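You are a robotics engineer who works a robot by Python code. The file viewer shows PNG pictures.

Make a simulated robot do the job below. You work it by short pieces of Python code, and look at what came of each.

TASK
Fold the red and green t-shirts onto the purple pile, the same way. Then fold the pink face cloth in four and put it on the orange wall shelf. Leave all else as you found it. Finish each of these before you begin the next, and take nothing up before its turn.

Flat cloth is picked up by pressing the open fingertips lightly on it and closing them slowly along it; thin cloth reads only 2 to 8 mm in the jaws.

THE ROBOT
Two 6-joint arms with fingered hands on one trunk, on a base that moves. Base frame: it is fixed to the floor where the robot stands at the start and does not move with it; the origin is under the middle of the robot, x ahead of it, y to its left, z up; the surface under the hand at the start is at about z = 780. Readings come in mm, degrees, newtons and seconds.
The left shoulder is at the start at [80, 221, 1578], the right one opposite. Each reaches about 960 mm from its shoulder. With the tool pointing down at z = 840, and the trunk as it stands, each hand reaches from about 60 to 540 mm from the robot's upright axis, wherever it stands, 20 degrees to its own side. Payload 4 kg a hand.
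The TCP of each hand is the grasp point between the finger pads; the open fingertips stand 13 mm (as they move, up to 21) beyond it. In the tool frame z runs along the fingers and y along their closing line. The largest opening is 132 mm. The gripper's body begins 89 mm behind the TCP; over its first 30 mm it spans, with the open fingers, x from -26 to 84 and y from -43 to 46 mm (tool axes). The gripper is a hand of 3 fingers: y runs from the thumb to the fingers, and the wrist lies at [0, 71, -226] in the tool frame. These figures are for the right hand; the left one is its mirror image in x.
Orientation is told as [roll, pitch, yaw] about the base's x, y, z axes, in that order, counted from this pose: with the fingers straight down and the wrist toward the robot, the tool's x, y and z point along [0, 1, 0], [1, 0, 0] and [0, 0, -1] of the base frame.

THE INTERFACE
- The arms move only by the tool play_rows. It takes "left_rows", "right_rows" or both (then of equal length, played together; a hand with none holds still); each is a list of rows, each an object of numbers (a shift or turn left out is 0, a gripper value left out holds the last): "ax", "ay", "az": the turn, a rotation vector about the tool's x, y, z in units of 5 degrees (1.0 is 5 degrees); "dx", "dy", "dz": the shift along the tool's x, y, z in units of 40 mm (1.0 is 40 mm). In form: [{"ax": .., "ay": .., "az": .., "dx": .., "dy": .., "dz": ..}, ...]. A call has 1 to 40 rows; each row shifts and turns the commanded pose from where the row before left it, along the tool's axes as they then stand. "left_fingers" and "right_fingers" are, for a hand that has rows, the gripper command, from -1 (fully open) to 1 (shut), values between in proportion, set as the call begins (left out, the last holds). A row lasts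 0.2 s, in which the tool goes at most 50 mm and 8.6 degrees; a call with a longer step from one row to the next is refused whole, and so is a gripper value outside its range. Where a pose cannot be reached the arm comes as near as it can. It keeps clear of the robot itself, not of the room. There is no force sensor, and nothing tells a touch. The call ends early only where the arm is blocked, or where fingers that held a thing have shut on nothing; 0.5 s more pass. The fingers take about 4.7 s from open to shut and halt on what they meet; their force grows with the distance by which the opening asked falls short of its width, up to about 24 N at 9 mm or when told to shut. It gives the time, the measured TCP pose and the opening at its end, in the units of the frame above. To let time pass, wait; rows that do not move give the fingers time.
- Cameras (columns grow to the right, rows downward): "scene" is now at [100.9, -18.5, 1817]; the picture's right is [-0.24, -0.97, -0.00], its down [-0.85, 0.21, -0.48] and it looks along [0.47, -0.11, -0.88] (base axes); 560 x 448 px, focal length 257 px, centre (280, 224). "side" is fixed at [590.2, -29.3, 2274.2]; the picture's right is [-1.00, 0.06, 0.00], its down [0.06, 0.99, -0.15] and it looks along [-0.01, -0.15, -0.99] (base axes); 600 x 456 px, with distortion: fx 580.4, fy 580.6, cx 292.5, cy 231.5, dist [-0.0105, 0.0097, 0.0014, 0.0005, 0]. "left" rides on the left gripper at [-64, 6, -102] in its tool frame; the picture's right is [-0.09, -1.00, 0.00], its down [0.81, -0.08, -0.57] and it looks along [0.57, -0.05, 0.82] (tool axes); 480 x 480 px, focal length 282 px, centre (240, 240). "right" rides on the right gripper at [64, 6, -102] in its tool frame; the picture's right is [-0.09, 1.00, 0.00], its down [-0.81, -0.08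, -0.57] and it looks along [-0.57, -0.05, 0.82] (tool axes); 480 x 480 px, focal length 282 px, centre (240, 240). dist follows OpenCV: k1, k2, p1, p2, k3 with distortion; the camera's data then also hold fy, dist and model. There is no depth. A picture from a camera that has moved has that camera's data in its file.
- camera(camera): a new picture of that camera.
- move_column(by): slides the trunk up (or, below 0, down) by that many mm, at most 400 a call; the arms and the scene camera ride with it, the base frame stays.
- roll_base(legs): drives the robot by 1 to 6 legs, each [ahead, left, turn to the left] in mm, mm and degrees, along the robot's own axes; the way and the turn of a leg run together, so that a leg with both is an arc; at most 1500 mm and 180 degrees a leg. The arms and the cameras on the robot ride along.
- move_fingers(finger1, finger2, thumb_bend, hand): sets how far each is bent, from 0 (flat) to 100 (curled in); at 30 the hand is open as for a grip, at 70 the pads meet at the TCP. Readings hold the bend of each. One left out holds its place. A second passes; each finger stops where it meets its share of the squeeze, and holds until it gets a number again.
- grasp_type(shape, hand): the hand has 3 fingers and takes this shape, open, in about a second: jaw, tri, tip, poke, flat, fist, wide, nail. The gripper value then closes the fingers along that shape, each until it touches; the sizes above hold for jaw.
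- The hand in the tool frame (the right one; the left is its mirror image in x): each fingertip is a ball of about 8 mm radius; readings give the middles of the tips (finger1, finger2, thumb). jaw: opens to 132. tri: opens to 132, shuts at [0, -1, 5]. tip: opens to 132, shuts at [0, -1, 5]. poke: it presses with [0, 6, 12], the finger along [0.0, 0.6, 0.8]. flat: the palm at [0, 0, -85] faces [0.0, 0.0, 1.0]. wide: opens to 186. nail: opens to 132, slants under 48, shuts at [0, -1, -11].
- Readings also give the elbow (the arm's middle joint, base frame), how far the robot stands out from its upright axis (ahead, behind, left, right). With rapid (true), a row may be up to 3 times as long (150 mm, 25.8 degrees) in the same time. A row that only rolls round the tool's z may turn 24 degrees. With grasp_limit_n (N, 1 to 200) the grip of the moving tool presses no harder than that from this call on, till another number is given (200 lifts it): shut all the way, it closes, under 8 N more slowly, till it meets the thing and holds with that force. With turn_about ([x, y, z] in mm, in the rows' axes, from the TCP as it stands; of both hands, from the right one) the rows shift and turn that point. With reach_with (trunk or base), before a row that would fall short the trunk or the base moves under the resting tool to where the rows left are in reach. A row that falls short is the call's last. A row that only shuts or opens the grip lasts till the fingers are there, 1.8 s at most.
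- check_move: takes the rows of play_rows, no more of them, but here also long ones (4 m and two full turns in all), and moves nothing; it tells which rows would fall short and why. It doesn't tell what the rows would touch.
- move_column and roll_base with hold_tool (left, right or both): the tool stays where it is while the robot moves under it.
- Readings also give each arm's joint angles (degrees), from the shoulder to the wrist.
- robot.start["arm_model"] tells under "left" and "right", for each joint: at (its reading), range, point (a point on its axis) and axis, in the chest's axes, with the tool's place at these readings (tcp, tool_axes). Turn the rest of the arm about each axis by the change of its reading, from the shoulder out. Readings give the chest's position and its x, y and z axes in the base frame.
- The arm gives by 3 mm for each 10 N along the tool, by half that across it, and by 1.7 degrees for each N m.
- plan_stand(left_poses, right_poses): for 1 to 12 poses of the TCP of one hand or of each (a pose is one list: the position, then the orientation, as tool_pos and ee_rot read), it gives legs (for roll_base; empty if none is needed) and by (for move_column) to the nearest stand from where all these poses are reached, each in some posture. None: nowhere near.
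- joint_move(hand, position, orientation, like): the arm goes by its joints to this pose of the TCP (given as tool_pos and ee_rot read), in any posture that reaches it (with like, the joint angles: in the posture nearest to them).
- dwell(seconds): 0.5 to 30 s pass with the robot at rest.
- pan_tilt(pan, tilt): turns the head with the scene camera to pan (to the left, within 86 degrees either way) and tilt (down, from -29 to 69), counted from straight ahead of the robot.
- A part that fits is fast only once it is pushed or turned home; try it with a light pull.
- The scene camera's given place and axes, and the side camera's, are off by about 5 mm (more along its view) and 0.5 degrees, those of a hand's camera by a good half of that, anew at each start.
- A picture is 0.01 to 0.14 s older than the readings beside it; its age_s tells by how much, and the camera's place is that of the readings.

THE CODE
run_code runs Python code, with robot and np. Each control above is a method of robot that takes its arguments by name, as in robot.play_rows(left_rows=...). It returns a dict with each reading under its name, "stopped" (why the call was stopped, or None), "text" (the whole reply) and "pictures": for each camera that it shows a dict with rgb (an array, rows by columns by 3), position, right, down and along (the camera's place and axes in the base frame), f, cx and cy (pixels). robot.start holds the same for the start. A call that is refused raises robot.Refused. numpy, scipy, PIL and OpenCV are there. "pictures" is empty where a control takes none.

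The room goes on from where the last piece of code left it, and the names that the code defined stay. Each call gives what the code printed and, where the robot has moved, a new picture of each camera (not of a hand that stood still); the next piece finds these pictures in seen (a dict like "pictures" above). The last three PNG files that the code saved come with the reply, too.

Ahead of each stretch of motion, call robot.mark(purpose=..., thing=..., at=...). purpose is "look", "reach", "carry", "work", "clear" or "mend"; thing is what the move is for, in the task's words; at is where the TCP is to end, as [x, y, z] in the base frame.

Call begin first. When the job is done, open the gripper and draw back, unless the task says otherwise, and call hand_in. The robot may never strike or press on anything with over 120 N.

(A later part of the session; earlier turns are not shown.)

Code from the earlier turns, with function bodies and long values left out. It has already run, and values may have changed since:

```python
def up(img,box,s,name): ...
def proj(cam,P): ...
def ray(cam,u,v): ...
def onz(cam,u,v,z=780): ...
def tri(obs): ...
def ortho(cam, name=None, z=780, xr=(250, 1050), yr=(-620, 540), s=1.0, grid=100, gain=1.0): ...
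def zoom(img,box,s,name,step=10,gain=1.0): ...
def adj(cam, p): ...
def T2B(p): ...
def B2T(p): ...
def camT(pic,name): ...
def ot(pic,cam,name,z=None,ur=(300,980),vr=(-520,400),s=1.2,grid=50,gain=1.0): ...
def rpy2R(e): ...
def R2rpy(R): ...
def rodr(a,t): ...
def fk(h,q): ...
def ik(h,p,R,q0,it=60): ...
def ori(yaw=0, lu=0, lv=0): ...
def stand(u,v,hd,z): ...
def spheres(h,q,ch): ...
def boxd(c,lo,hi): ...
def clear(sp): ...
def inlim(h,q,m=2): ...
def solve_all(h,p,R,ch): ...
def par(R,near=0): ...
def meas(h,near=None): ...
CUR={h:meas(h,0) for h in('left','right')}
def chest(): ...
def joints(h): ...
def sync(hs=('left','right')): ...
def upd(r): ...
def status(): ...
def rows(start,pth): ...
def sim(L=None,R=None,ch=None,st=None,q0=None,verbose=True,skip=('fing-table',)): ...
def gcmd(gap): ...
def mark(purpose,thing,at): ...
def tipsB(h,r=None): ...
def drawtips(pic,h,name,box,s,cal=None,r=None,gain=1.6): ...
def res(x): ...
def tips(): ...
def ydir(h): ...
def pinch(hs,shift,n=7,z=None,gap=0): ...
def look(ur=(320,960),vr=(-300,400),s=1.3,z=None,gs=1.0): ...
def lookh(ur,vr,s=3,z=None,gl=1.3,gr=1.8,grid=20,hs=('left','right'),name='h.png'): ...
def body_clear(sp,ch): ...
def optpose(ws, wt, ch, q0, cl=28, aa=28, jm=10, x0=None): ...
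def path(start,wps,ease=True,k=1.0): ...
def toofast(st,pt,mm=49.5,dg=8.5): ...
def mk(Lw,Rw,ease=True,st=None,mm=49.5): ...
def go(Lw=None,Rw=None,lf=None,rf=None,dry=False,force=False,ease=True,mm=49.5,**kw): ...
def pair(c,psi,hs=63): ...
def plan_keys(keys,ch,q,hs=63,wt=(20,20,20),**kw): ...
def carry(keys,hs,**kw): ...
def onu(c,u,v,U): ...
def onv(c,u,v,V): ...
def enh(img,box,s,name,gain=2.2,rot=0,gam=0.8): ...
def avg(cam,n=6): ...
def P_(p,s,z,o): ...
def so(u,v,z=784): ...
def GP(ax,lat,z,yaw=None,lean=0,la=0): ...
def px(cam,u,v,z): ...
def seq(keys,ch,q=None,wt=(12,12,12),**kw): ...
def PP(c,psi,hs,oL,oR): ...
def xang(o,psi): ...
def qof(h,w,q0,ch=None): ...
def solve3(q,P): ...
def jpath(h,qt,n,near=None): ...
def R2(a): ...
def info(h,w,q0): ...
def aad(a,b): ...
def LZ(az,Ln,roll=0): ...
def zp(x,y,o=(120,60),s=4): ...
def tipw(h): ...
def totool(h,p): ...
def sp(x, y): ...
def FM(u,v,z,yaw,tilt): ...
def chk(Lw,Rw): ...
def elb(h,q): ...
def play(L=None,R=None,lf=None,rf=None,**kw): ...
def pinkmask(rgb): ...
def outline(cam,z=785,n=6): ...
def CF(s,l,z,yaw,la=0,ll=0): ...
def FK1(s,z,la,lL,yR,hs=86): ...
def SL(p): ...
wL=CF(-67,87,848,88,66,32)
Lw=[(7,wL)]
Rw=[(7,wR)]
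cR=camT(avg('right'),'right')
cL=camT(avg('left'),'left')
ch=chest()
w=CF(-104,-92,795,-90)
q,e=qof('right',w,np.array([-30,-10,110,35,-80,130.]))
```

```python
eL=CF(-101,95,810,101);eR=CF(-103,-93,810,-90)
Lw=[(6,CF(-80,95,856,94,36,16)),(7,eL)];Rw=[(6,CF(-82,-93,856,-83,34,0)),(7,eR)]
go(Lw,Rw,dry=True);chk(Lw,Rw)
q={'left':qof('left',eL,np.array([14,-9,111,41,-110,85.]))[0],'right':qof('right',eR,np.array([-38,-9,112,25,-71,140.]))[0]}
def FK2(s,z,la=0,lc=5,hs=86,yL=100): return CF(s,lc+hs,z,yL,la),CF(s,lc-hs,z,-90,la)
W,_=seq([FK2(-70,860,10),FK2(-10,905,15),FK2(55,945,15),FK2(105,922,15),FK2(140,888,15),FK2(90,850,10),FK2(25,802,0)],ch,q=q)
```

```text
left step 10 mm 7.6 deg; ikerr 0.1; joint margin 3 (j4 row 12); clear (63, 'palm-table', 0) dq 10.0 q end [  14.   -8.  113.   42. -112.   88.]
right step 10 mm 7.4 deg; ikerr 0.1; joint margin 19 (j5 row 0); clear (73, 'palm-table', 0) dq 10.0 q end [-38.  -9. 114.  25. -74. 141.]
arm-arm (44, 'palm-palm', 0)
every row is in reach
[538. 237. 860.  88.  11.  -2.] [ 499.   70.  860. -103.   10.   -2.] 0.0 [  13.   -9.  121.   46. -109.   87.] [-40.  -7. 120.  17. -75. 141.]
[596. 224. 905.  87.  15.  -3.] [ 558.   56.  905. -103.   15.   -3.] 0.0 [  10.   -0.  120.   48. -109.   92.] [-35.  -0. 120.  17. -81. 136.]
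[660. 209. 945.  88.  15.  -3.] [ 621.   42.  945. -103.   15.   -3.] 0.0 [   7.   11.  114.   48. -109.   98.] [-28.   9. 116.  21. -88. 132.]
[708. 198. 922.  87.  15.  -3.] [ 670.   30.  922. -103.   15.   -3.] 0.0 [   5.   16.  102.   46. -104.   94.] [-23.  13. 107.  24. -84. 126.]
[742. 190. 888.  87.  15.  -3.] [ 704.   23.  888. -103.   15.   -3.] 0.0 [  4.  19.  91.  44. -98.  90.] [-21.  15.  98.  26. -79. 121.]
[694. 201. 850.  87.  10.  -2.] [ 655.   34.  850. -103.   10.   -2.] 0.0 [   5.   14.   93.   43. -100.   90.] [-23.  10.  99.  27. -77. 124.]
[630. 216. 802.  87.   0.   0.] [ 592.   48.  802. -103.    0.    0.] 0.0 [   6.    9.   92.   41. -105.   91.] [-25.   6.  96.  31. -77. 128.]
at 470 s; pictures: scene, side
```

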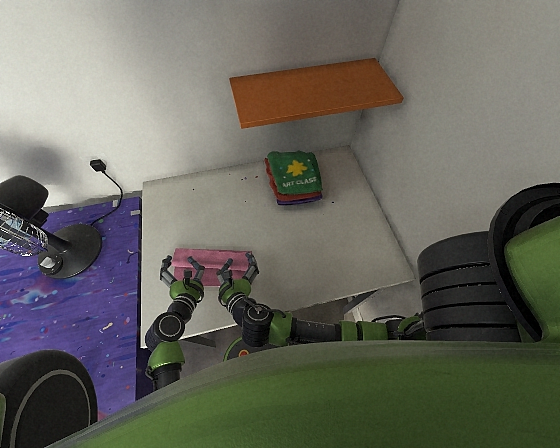

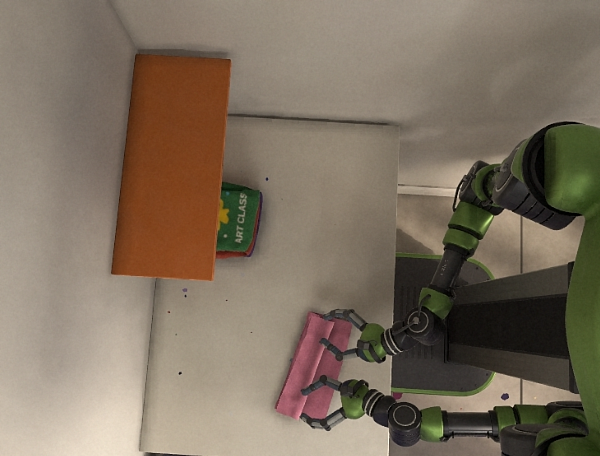

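```python
eL=CF(-99,94,808,101);eR=CF(-104.5,-93,808,-90)
Lw=[(6,CF(-80,95,856,94,36,16)),(7,eL)];Rw=[(6,CF(-82,-93,856,-83,34,0)),(7,eR)]
mark('mend','near corners of the pink face cloth',eL)
go(Lw,Rw,lf=gcmd(34),rf=gcmd(34))
status()
for h in('left','right'):
    ot(avg(h),h,h+'.png',785,(450,610) if h=='left' else(400,560),(170,330) if h=='left' else(0,160),4,20,gain=1.6)
    print(np.round(tipw(h)),[SL(p) for p in tipw(h)])
```

```text
left step 11 mm 7.6 deg; ikerr 0.1; joint margin 4 (j4 row 12); clear (63, 'palm-table', 0) dq 10.0 q end [  13.   -8.  113.   42. -111.   88.]
right step 11 mm 7.4 deg; ikerr 0.1; joint margin 19 (j5 row 0); clear (73, 'palm-table', 0) dq 10.0 q end [-38.  -9. 114.  25. -73. 141.]
arm-arm (44, 'palm-palm', 0)
left [510.5 246.9 807.9  88.    0.2   0.2] err [ 0.3 -0.  -0.1 -0.   0.2  0.2] gap 34.8 q [  14.   -9.  114.   41. -111.   88.]
right [ 463.4   66.1  808.1 -103.    -0.1   -0.1] err [ 0.6  0.2  0.1 -0.  -0.1 -0.1] gap 33.7 q [-39.  -9. 114.  25. -73. 141.]
t 473.6 chest [ 121.   20. 1359.] base [118.  24.] 0.0
[[524. 271. 802.]
 [500. 272. 803.]
 [510. 220. 804.]] [array([-91.2, 120.9]), array([-115. ,  116.5]), array([-93.1,  68.1])]
[[470.  39. 802.]
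 [446.  45. 803.]
 [470.  91. 804.]] [array([ -91.7, -117.7]), array([-115.7, -117.1]), array([-103.3,  -66.9])]
at 474 s; pictures: scene, right, left, side, left.png, right.png
```

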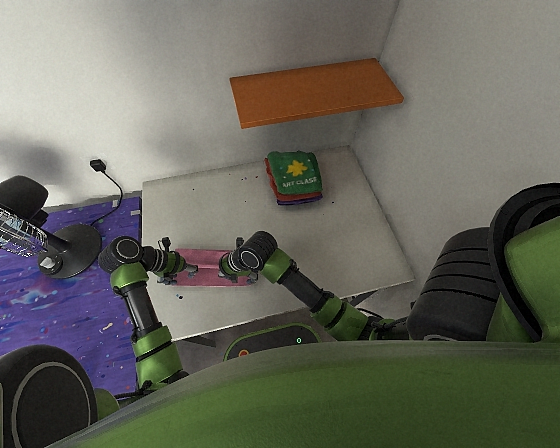

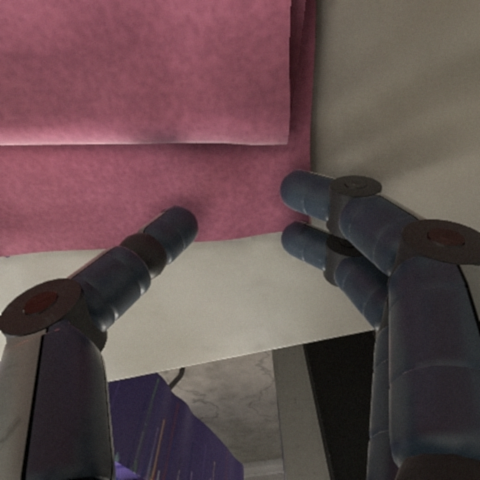

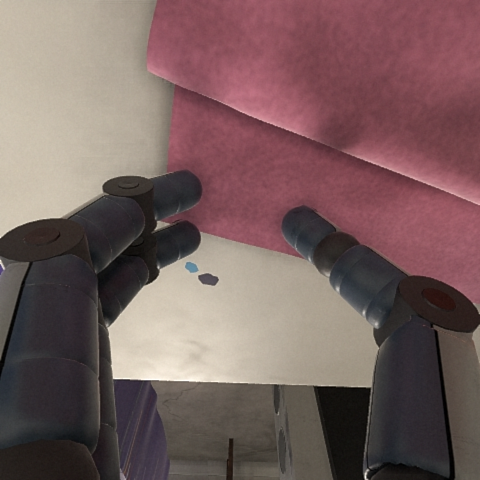

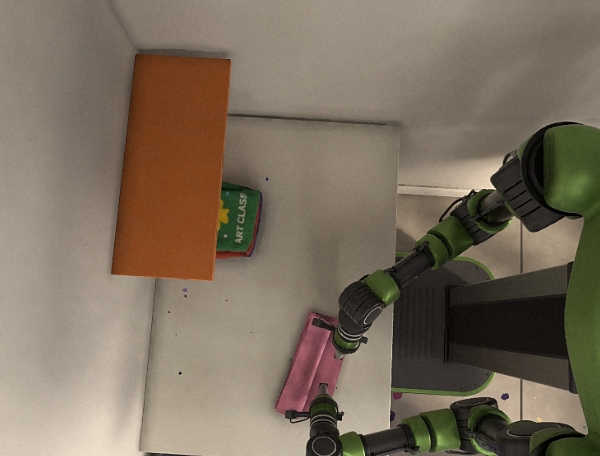

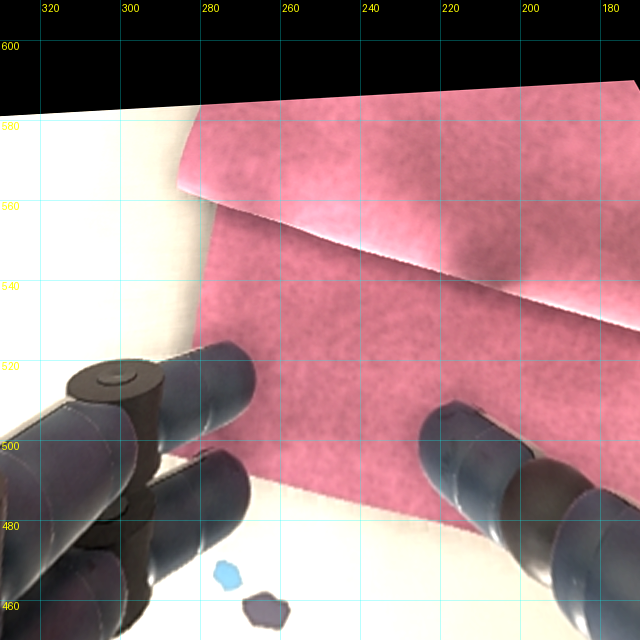

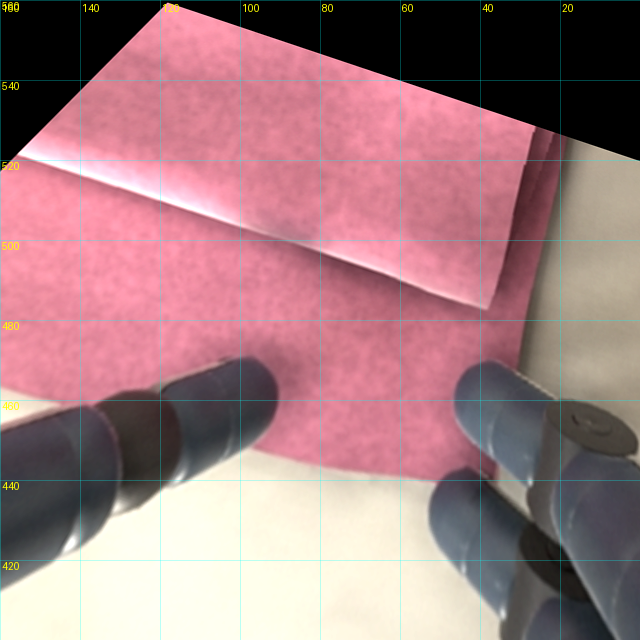

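```python
pL=CF(-98.5,94,794.5,101);pR=CF(-104,-92.5,795,-90)
go([(3,pL)],[(3,pR)])
pinch(('left','right'),-14,n=7,z={'left':793.3,'right':793.8})
go([(4,CF(-90,82,822,101,4))],[(4,CF(-96,-79.5,822,-90,4))])
status();tips()
```

```text
left step 7 mm 0.0 deg; ikerr 0.1; joint margin 4 (j4 row 0); clear (73, 'palm-table', 2) dq 1.0 q end [  13.   -8.  111.   41. -109.   86.]
right step 6 mm 0.0 deg; ikerr 0.1; joint margin 32 (j5 row 0); clear (74, 'palm-table', 2) dq 1.0 q end [-38. -10. 112.  25. -71. 140.]
arm-arm (86, 'fing-fing', 0)
left step 4 mm 0.0 deg; ikerr 0.1; joint margin 6 (j4 row 0); clear (72, 'palm-table', 0) dq 0.0 q end [  11.   -9.  111.   41. -108.   88.]
right step 4 mm 0.0 deg; ikerr 0.0; joint margin 31 (j5 row 5); clear (73, 'palm-table', 0) dq 0.0 q end [-40.  -8. 110.  25. -70. 141.]
arm-arm (59, 'fing-fing', 5)
left step 10 mm 1.4 deg; ikerr 0.2; joint margin 6 (j4 row 3); clear (77, 'palm-table', 0) dq 2.0 q end [  12.  -10.  116.   43. -109.   88.]
right step 10 mm 1.4 deg; ikerr 0.2; joint margin 30 (j5 row 3); clear (77, 'palm-table', 0) dq 2.0 q end [-40.  -8. 115.  21. -72. 142.]
arm-arm (59, 'fing-fing', 0)
left [516.  233.7 821.8  88.1   3.9  -0.7] err [-0.3  0.6 -0.2  0.1 -0.   0.2] gap 3.0 q [  12.  -10.  117.   43. -109.   88.]
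right [ 474.9   76.6  821.7 -103.     4.    -1.1] err [ 0.8 -0.5 -0.3  0.   0.1 -0.2] gap 0.0 q [-41.  -8. 115.  20. -72. 143.]
t 478.6 chest [ 121.   21. 1359.] base [118.  24.] 0.0
left [[-12.2, 2.5, 3.5], [12.1, 2.8, 4.0], [-0.5, -11.7, 2.6]] [72.0, 72.0, 67.0]
right [[11.8, 4.1, 5.0], [-12.2, 2.6, 5.6], [0.1, -12.3, 3.1]] [72.0, 72.0, 68.0]
at 479 s; pictures: scene, right, left, side
```

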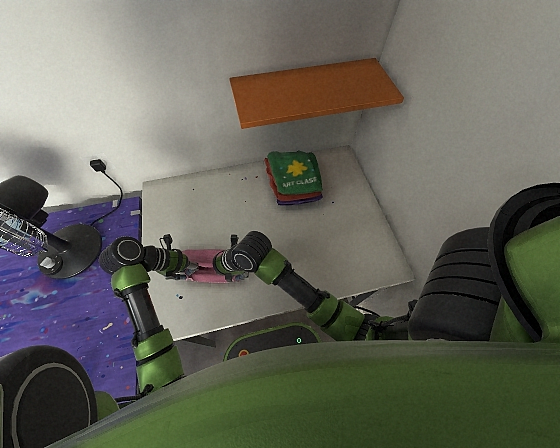

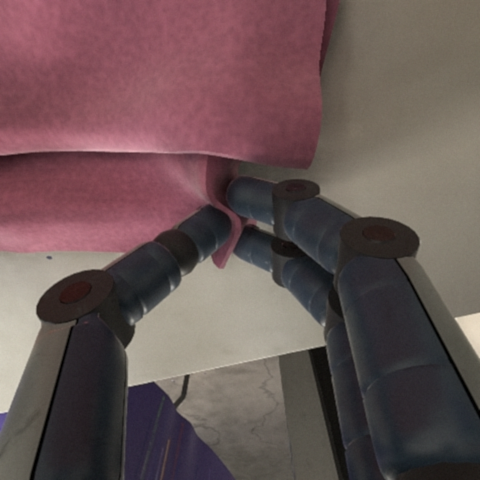

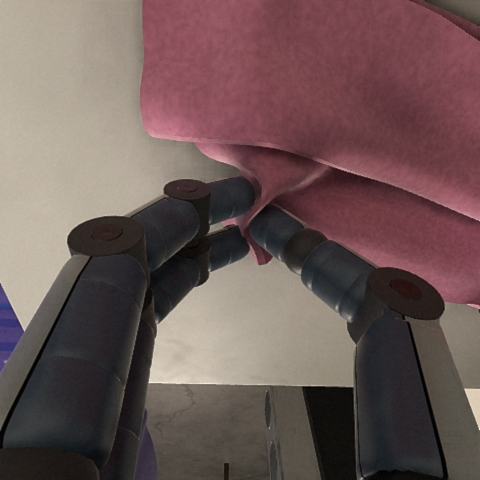

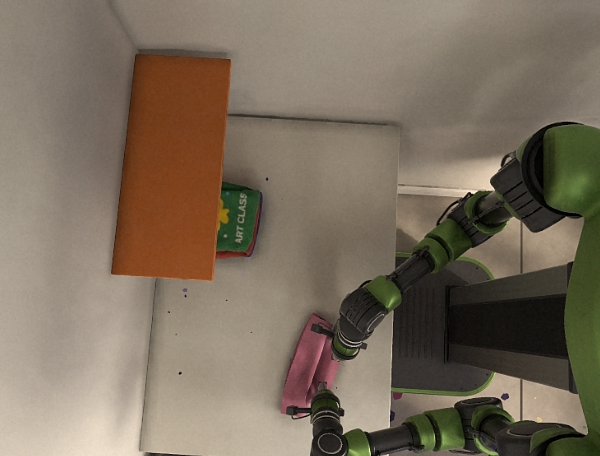

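```python
def FK2(s,z,la=0,lc=3,hs=85,yL=101): return CF(s+2.5,lc+hs,z,yL,la),CF(s-2.5,lc-hs,z,-90,la)
def run(ks,**kw):
    Lw=[(n,k[0]) for n,k in ks];Rw=[(n,k[1]) for n,k in ks];return go(Lw,Rw,**kw)
ks=[(3,FK2(-72,862,11,hs=83)),(4,FK2(-20,895,15)),(5,FK2(40,925,16))]
mark('work','first fold of the pink face cloth',ks[-1][1][0])
run(ks)
status();tips()
look(ur=(440,780),vr=(-40,320),s=2.1,gs=1.4)
```

```text
left step 19 mm 3.1 deg; ikerr 0.1; joint margin 6 (j4 row 0); clear (109, 'palm-table', 0) dq 2.0 q end [   7.    7.  114.   47. -107.   95.]
right step 19 mm 3.1 deg; ikerr 0.1; joint margin 26 (j2 row 4); clear (109, 'palm-table', 0) dq 2.0 q end [-30.   5. 118.  19. -84. 132.]
arm-arm (62, 'fing-fing', 0)
left [646.  209.4 924.5  87.9  15.6  -3.6] err [-0.7  0.2 -0.5 -0.1 -0.  -0. ] gap 2.6 q [   8.    6.  115.   48. -107.   95.]
right [ 604.5   44.2  924.3 -103.    15.4   -3.5] err [ 0.9 -0.5 -0.7 -0.  -0.2  0.1] gap 0.0 q [-30.   5. 118.  19. -84. 132.]
t 481.4 chest [ 122.   21. 1359.] base [118.  24.] 0.0
left [[-12.2, 2.5, 3.5], [11.8, 1.6, 3.7], [-0.5, -11.7, 2.6]] [72.0, 72.0, 67.0]
right [[11.8, 4.1, 5.0], [-12.2, 2.6, 5.6], [0.1, -12.3, 3.1]] [72.0, 72.0, 67.0]
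at 482 s; pictures: scene, right, left, side, o.png
```

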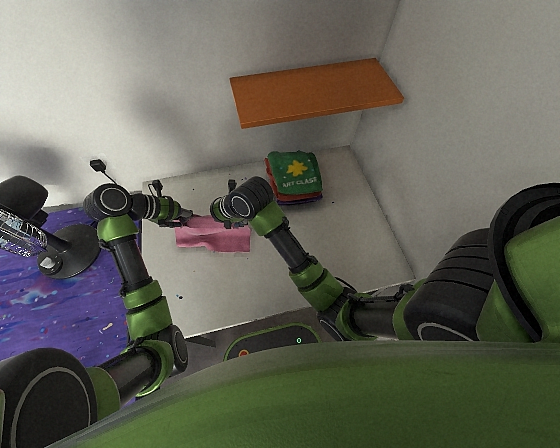

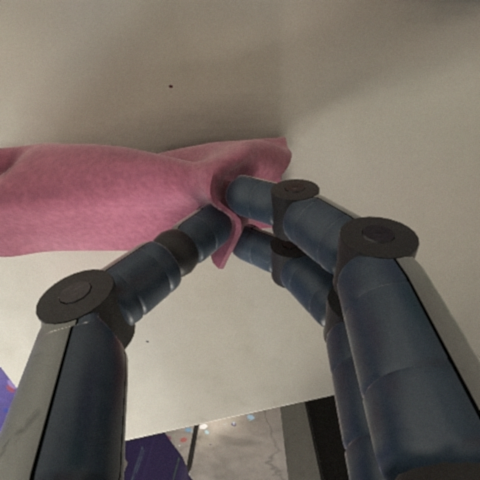

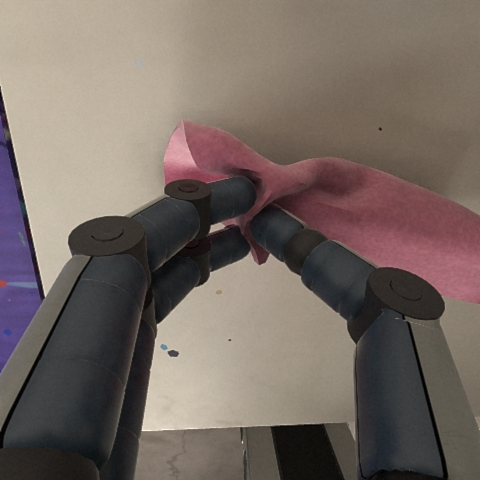

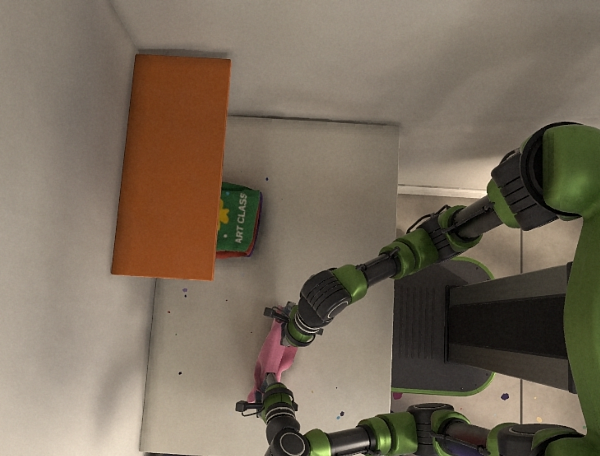

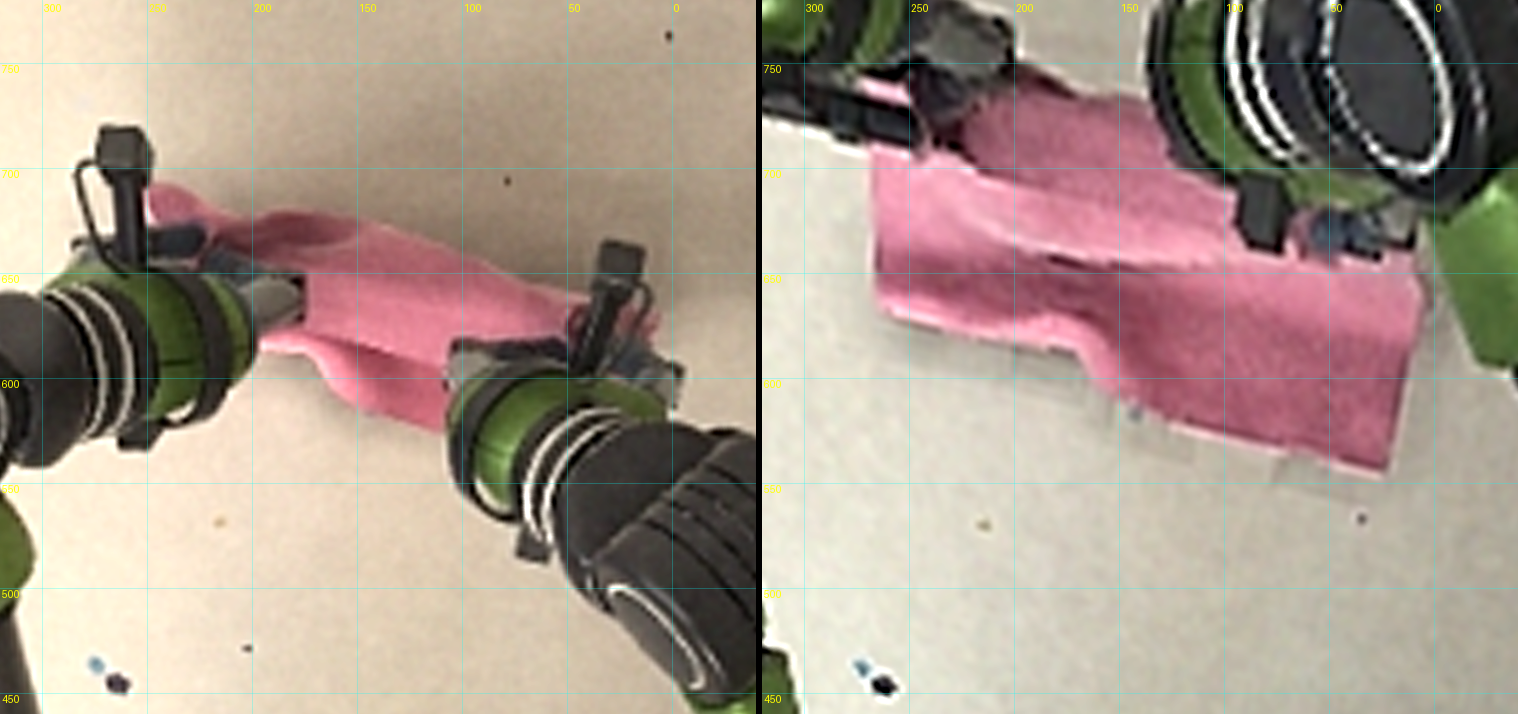

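```python
enh(avg('scene',12)['rgb'],(168,205,258,262),14,'s3.png',gain=1.5)
enh(avg('side',12)['rgb'],(235,295,315,415),9,'s2.png',gain=1.4,rot=-1)
```

```text
at 482 s; pictures: s3.png, s2.png
```

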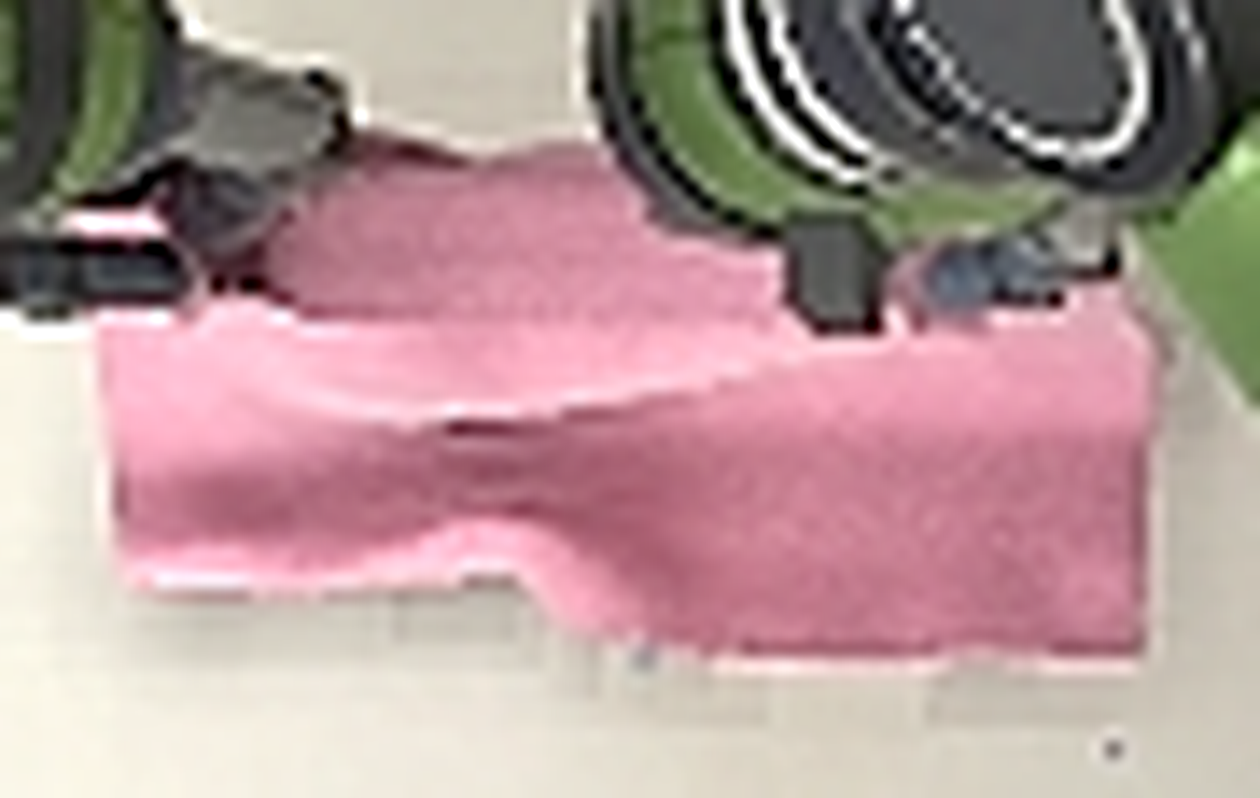

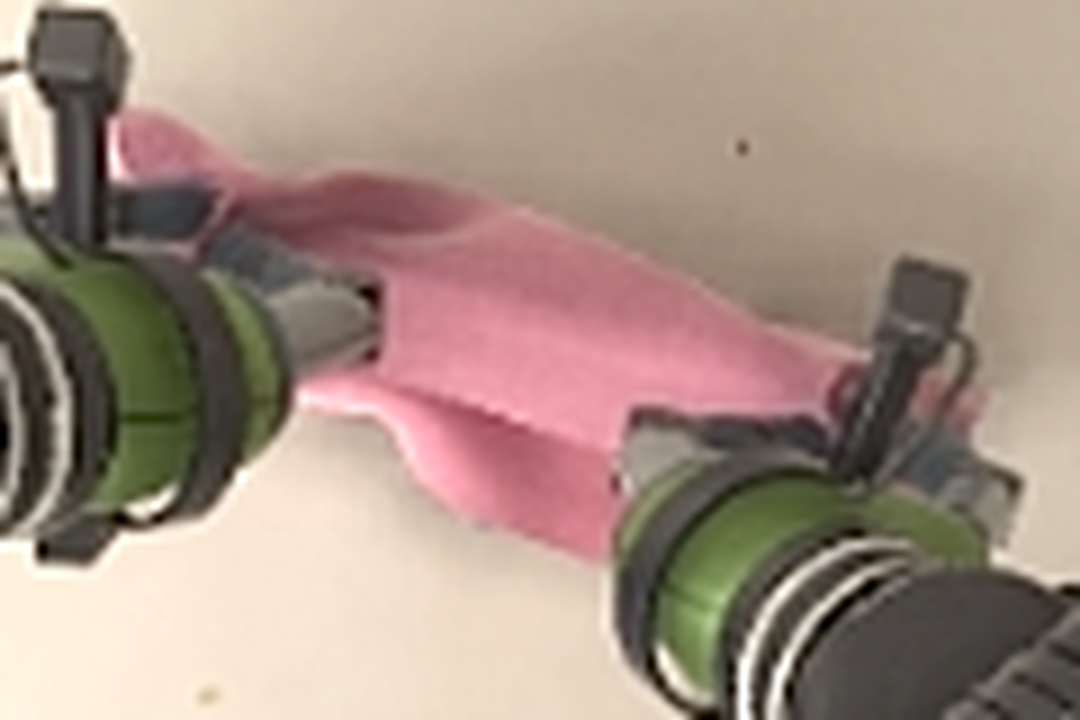

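```python
def FK3(s,z,laL,laR,lc=3,hs=85,yL=101): return CF(s+2.5,lc+hs,z,yL,laL),CF(s-2.5,lc-hs,z,-90,laR)
ks=[(7,FK3(55,985,26,20,lc=6))]
run(ks)
status()
look(ur=(480,820),vr=(-40,320),s=2.1,gs=1.4)
enh(avg('scene',12)['rgb'],(168,195,258,252),14,'s3.png',gain=1.5)
```

```text
left step 13 mm 2.1 deg; ikerr 0.2; joint margin 8 (j4 row 0); clear (155, 'upper-table', 0) dq 2.0 q end [   9.    8.  122.   51. -106.   95.]
right step 13 mm 0.9 deg; ikerr 0.2; joint margin 24 (j4 row 6); clear (104, 'cam-shelf', 5) dq 1.0 q end [-30.  10. 122.  17. -91. 132.]
arm-arm (69, 'fing-fing', 0)
left [661.8 208.8 984.6  87.9  25.5  -6. ] err [-0.2  0.1 -0.4 -0.1  0.2 -0.1] gap 2.6 q [   9.    7.  122.   52. -106.   95.]
right [ 619.5   43.9  984.  -103.4   19.5   -4.6] err [ 0.6 -0.3 -1.  -0.4 -0.  -0.1] gap 0.0 q [-31.  10. 123.  16. -90. 133.]
t 483.7 chest [ 122.   21. 1359.] base [118.  24.] 0.0
at 485 s; pictures: scene, right, left, side, o.png, s3.png
```

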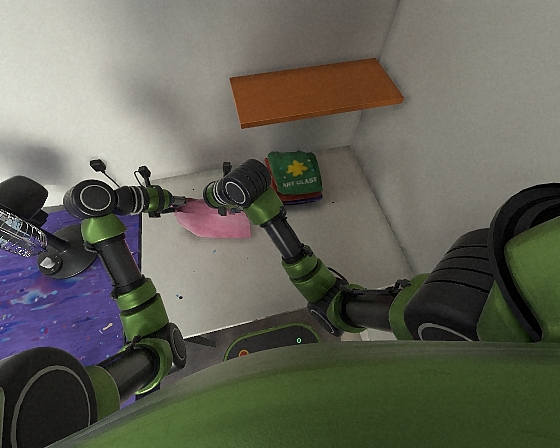

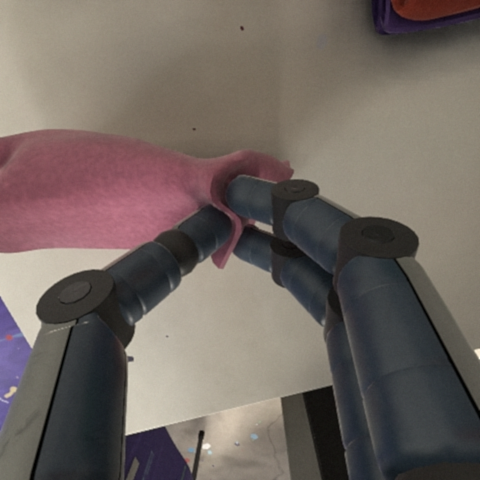

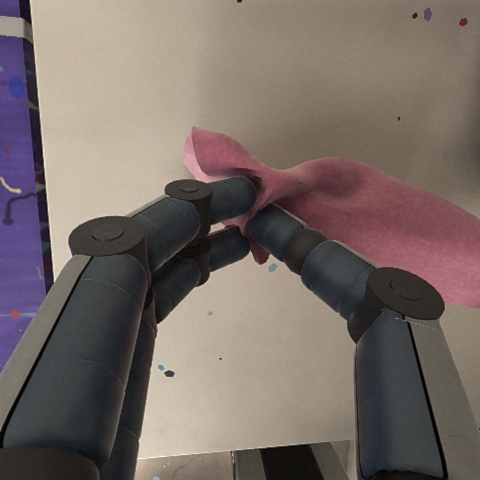

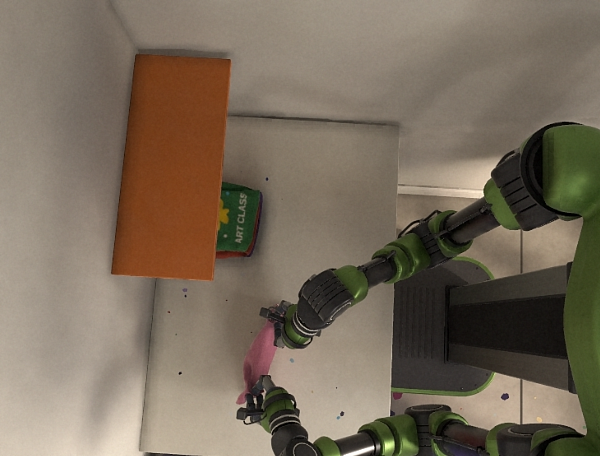

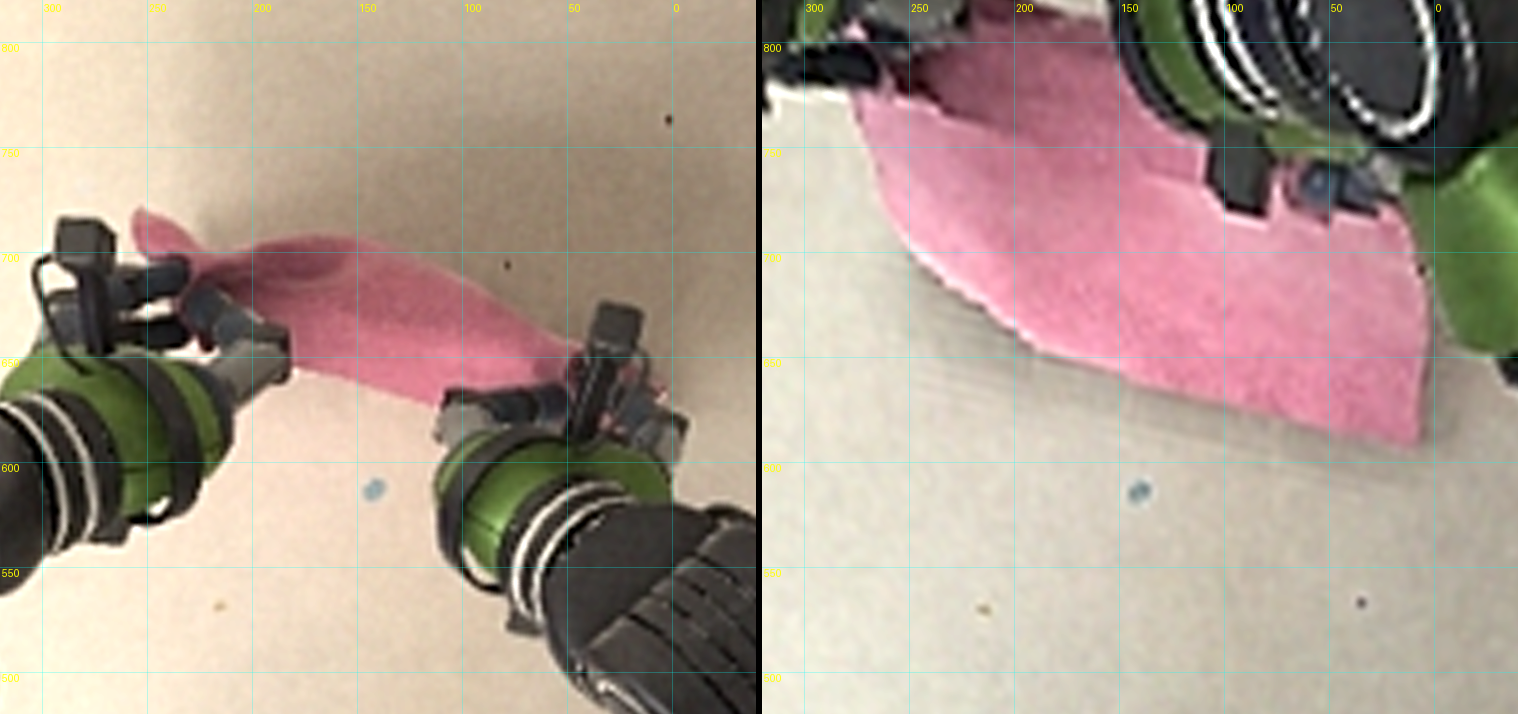

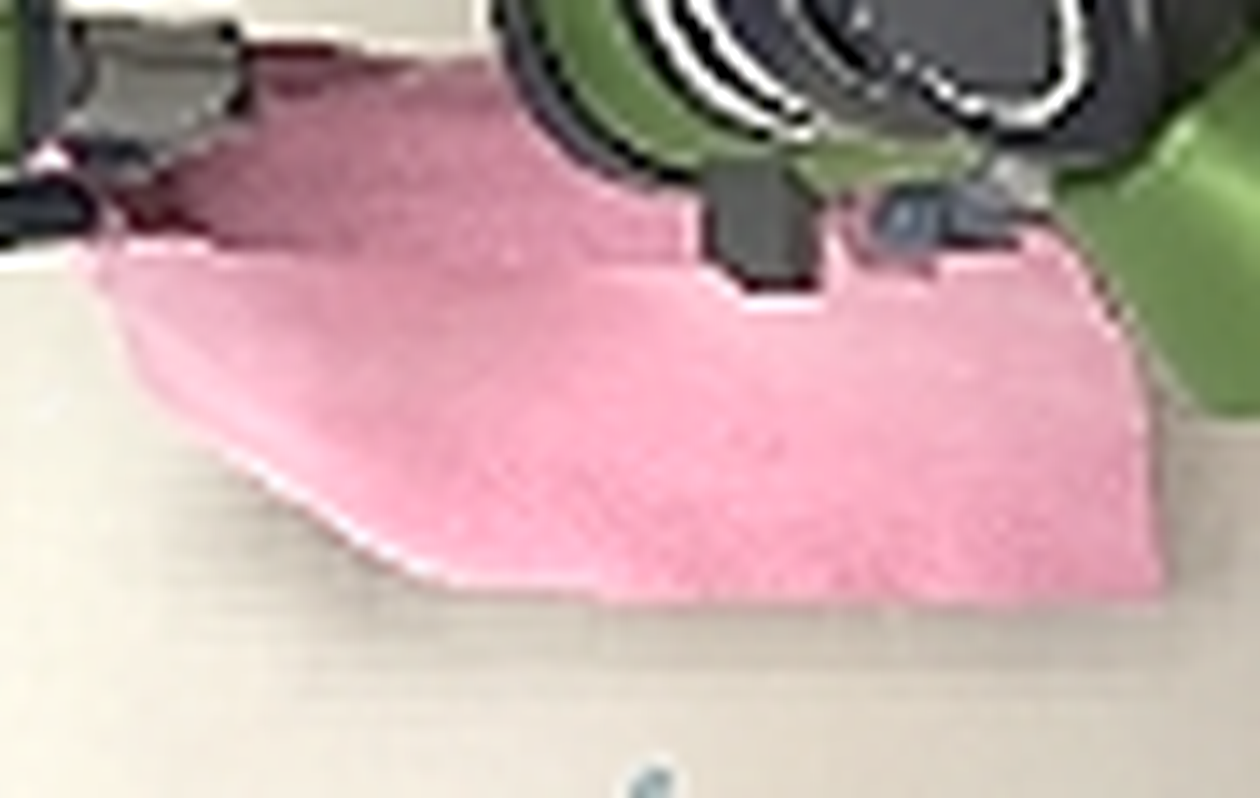

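```python
P={c:avg(c,6) for c in('scene','side','left','right')}
cL=camT(P['left'],'left');cR=camT(P['right'],'right');cS=camT(P['side'],'side');cE=camT(P['scene'],'scene')
enh(P['left']['rgb'],(150,100,400,290),5,'s1.png',gain=1.5)
enh(P['right']['rgb'],(0,100,330,290),4,'s3.png',gain=1.7)
enh(P['side']['rgb'],(220,295,300,425),8,'s2.png',gain=1.4,rot=-1)
ps=proj(cS,[721,254,785])[0];print(ps)
r=tri([(cL,193,127),(cS,*ps)]);print(r,SL(r[0]),proj(cE,r[0])[0])
for z in(800,830,860,900):print(z,SL(onz(cL,193,127,z)),SL(onz(cS,*ps,z)),SL(onz(cL,184,162,z)))
print('A',tri([(cE,250.5,237.5),(cR,293,172)]))
c0=chest()
for dz in(0,100):
  ch2=(c0[0]+[0,0,dz],c0[1])
  for y,la in((115,10),(125,0),(135,-10),(145,-20)):
    q,e=qof('left',CF(40,90,985,y,la),joints('left'),ch2);qr,er=qof('right',CF(40,-80,985,-y+5,la),joints('right'),ch2)
    print(dz,y,la,np.round(q),np.round(qr),aad(spheres('left',q,ch2),spheres('right',qr,ch2)))
```

```text
[235.2 402.6]
(array([705.6, 229.3, 959.7]), [array([-0., -0.]), array([ 0., -0.])]) [ 95.4 120.9] [167.  199.1]
800 [126.2 134.2] [104. 146.] [ 90.6 135.4]
830 [120.4 131.7] [102.4 141.3] [ 88.3 132.8]
860 [114.6 129.2] [100.8 136.6] [ 86.1 130.1]
900 [106.9 125.9] [ 98.6 130.3] [ 83.  126.6]
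A (array([615.7,  -0.9, 770.3]), [array([ 2.6, -1.3]), array([-8.1,  4.9])])
0 115 10 [   7.   12.  120.   46. -110.  117.] [-30.  11. 122.  12. -90. 154.] (73, 'fing-fing')
0 125 0 [   5.   16.  116.   41. -112.  130.] [-28.  15. 118.  12. -94. 166.] (79, 'fing-fing')
0 135 -10 [   2.   20.  111.   35. -114.  141.] [-26.  18. 113.  12. -99. 178.] (82, 'palm-palm')
0 145 -20 [   0.   24.  105.   27. -117.  151.] [ -25.   22.  107.   12. -104.  188.] (82, 'palm-palm')
100 115 10 [  7.   5. 110.  44. -98. 105.] [-30.   3. 113.  12. -73. 151.] (73, 'fing-fing')
100 125 0 [  5.   9. 107.  38. -99. 120.] [-28.   7. 109.  12. -78. 163.] (79, 'fing-fing')
100 135 -10 [   2.   13.  102.   32. -101.  132.] [-26.  11. 105.  12. -84. 174.] (82, 'palm-palm')
100 145 -20 [   0.   18.   96.   25. -104.  144.] [-25.  16.  99.  12. -89. 185.] (82, 'palm-palm')
at 485 s; pictures: s1.png, s3.png, s2.png
```

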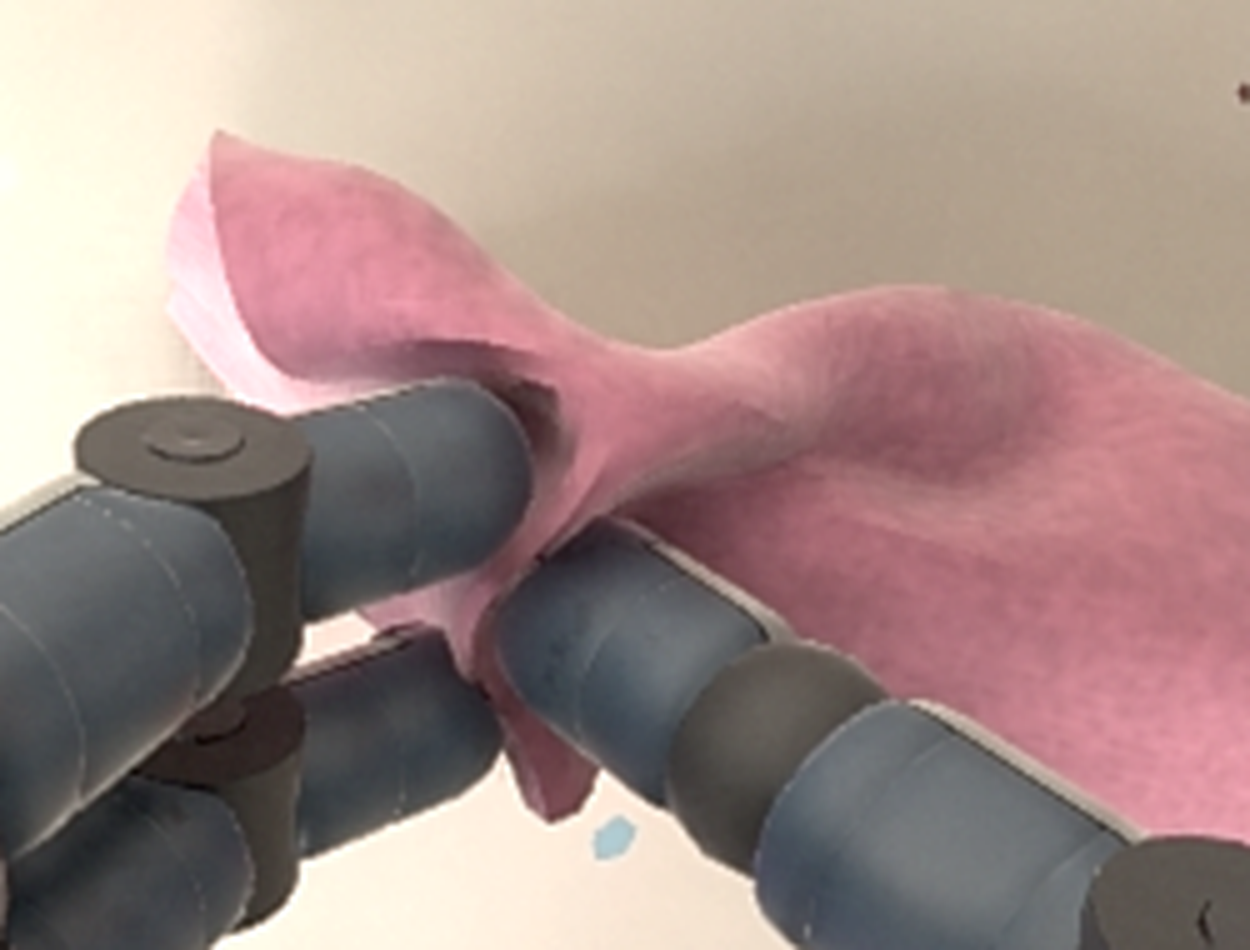

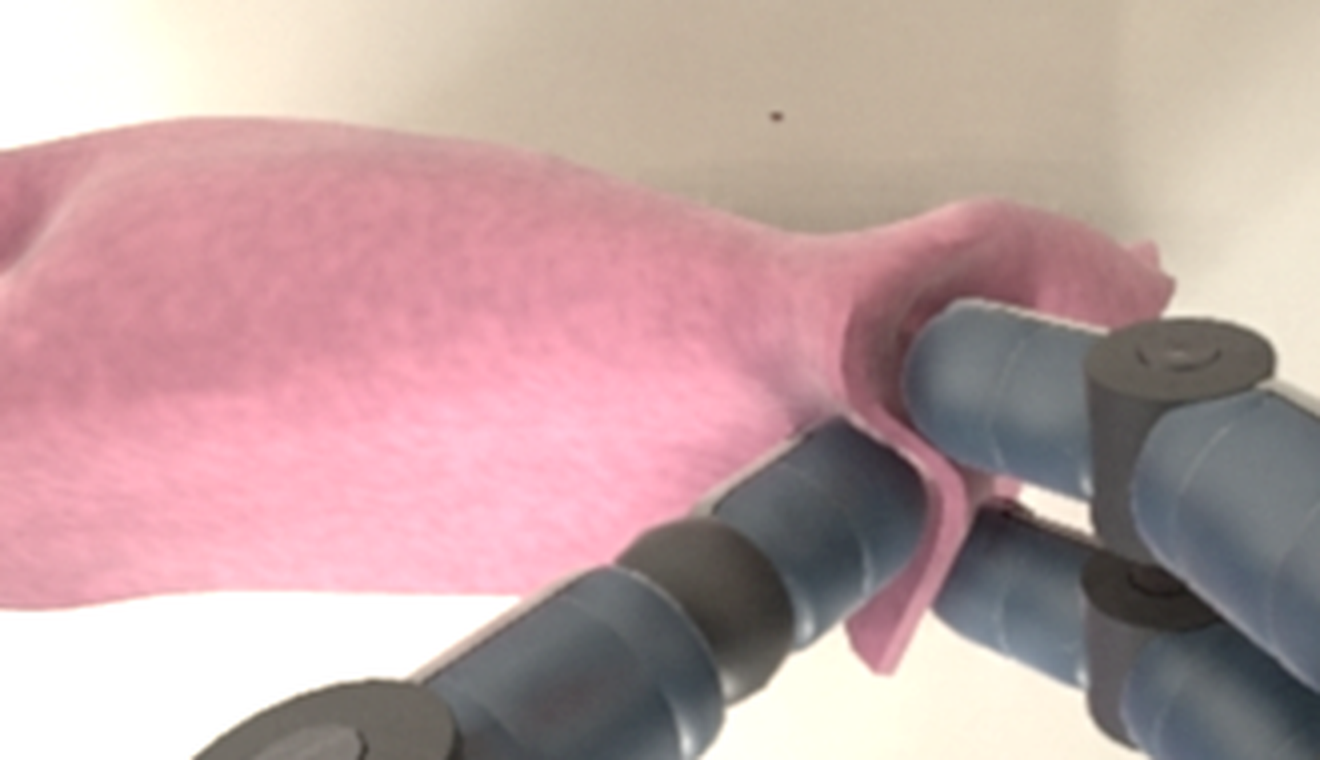

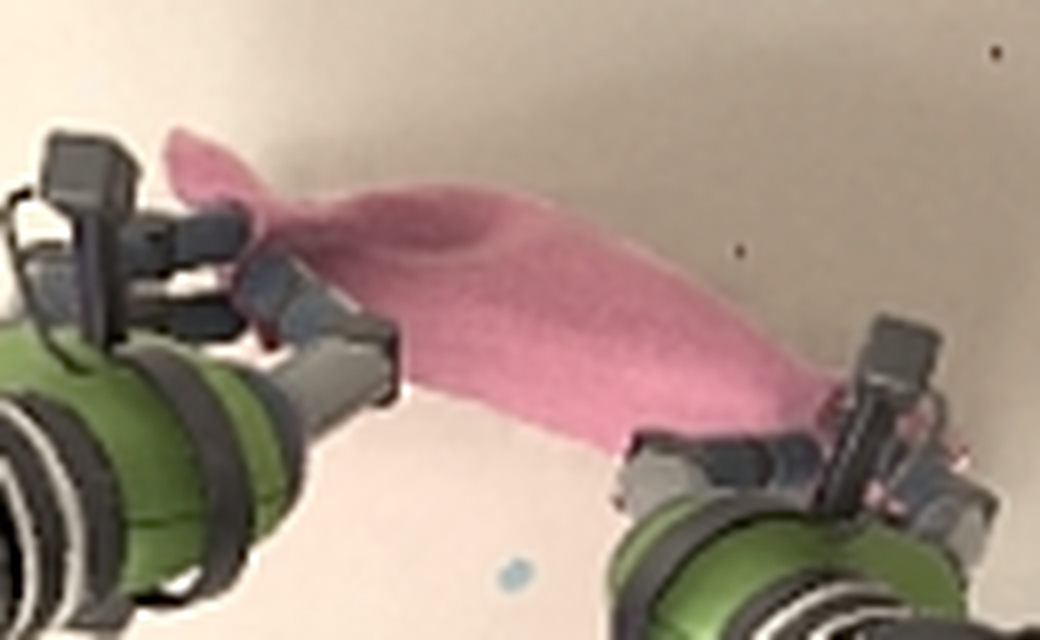

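```python
ch2=(c0[0]+[0,0,90],c0[1])
def FK4(s,z,la,yL,yR,lc=15,hs=85,dzL=0): return CF(s+2.5,lc+hs,z+dzL,yL,la),CF(s-2.5,lc-hs,z-dzL,yR,la)
q={h:qof(h,CUR[h],joints(h),ch2)[0] for h in CUR}
W,_=seq([FK4(0,995,-5,122,-108),FK4(50,975,-5,120,-108),FK4(110,925,0,112,-102),FK4(150,885,5,105,-96),FK4(100,850,5,101,-90),FK4(40,802,0,101,-90)],ch2,q=q)
```

```text
[610. 230. 995. 109.  -4.   1.] [ 567.   65.  995. -121.   -5.    1.] 0.0 [   7.    9.  111.   40. -109.  121.] [-29.   8. 112.  21. -87. 157.]
[659. 219. 975. 107.  -5.   1.] [ 616.   54.  975. -121.   -5.    1.] 0.0 [   5.   15.   99.   39. -105.  117.] [-25.  12. 103.  24. -84. 152.]
[718. 205. 925.  99.   0.   0.] [ 674.   41.  925. -115.    0.    0.] 0.0 [  3.  21.  82.  40. -96. 102.] [-21.  16.  89.  27. -75. 136.]
[757. 196. 885.  92.   5.  -1.] [ 713.   32.  885. -109.    5.   -1.] 0.0 [  3.  25.  68.  41. -89.  88.] [-19.  19.  78.  30. -68. 123.]
[708. 207. 850.  88.   5.  -1.] [ 665.   43.  850. -103.    5.   -1.] 0.0 [  4.  18.  73.  41. -91.  83.] [-22.  13.  80.  32. -67. 118.]
[649. 221. 802.  88.   0.   0.] [ 606.   56.  802. -103.    0.    0.] 0.0 [  6.  13.  73.  39. -92.  81.] [-25.   9.  78.  34. -64. 119.]
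at 485 s; pictures: none, as the robot has not moved
```

```python
k0=FK4(0,995,-5,122,-108)
mark('work','first fold of the pink face cloth',k0[0])
r=upd(robot.move_column(by=90,hold_tool='both'));sync();status()
run([(7,k0)])
status();tips()
look(ur=(480,820),vr=(-40,320),s=2.1,gs=1.4)
enh(avg('scene',12)['rgb'],(168,200,258,262),14,'s3.png',gain=1.5)
```

```text
left [661.2 208.2 984.2  87.8  25.5  -6. ] err [0. 0. 0. 0. 0. 0.] gap 2.6 q [  9.   1. 113.  49. -96.  83.]
right [ 619.4   44.   983.7 -103.3   19.5   -4.6] err [0. 0. 0. 0. 0. 0.] gap 0.0 q [-30.   3. 114.  17. -76. 129.]
t 487.0 chest [ 122.   21. 1449.] base [118.  24.] 0.0
left step 12 mm 8.0 deg; ikerr 0.1; joint margin 5 (j4 row 6); clear (236, 'fing-shelf', 0) dq 8.0 q end [   7.    9.  111.   40. -110.  121.]
right step 12 mm 6.5 deg; ikerr 0.1; joint margin 14 (j5 row 6); clear (103, 'cam-shelf', 0) dq 6.0 q end [-29.   8. 112.  21. -87. 158.]
arm-arm (68, 'fing-fing', 0)
left [610.4 229.5 995.8 108.9  -4.9   1.2] err [-0.1 -0.4  0.8 -0.1 -0.1  0. ] gap 2.2 q [   7.    9.  112.   40. -110.  121.]
right [ 567.8   65.9  996.  -120.6   -4.7    1.4] err [0.5 0.5 1.  0.4 0.2 0.2] gap 0.0 q [-30.   8. 113.  21. -87. 158.]
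t 489.1 chest [ 122.   21. 1448.] base [118.  24.] 0.0
left [[-11.7, 2.6, 4.4], [11.8, 1.6, 3.7], [-0.5, -11.7, 2.6]] [72.0, 72.0, 67.0]
right [[11.9, 3.3, 4.3], [-12.2, 2.6, 5.6], [0.4, -10.8, 3.0]] [72.0, 72.0, 67.0]
at 490 s; pictures: scene, right, left, side, o.png, s3.png
```

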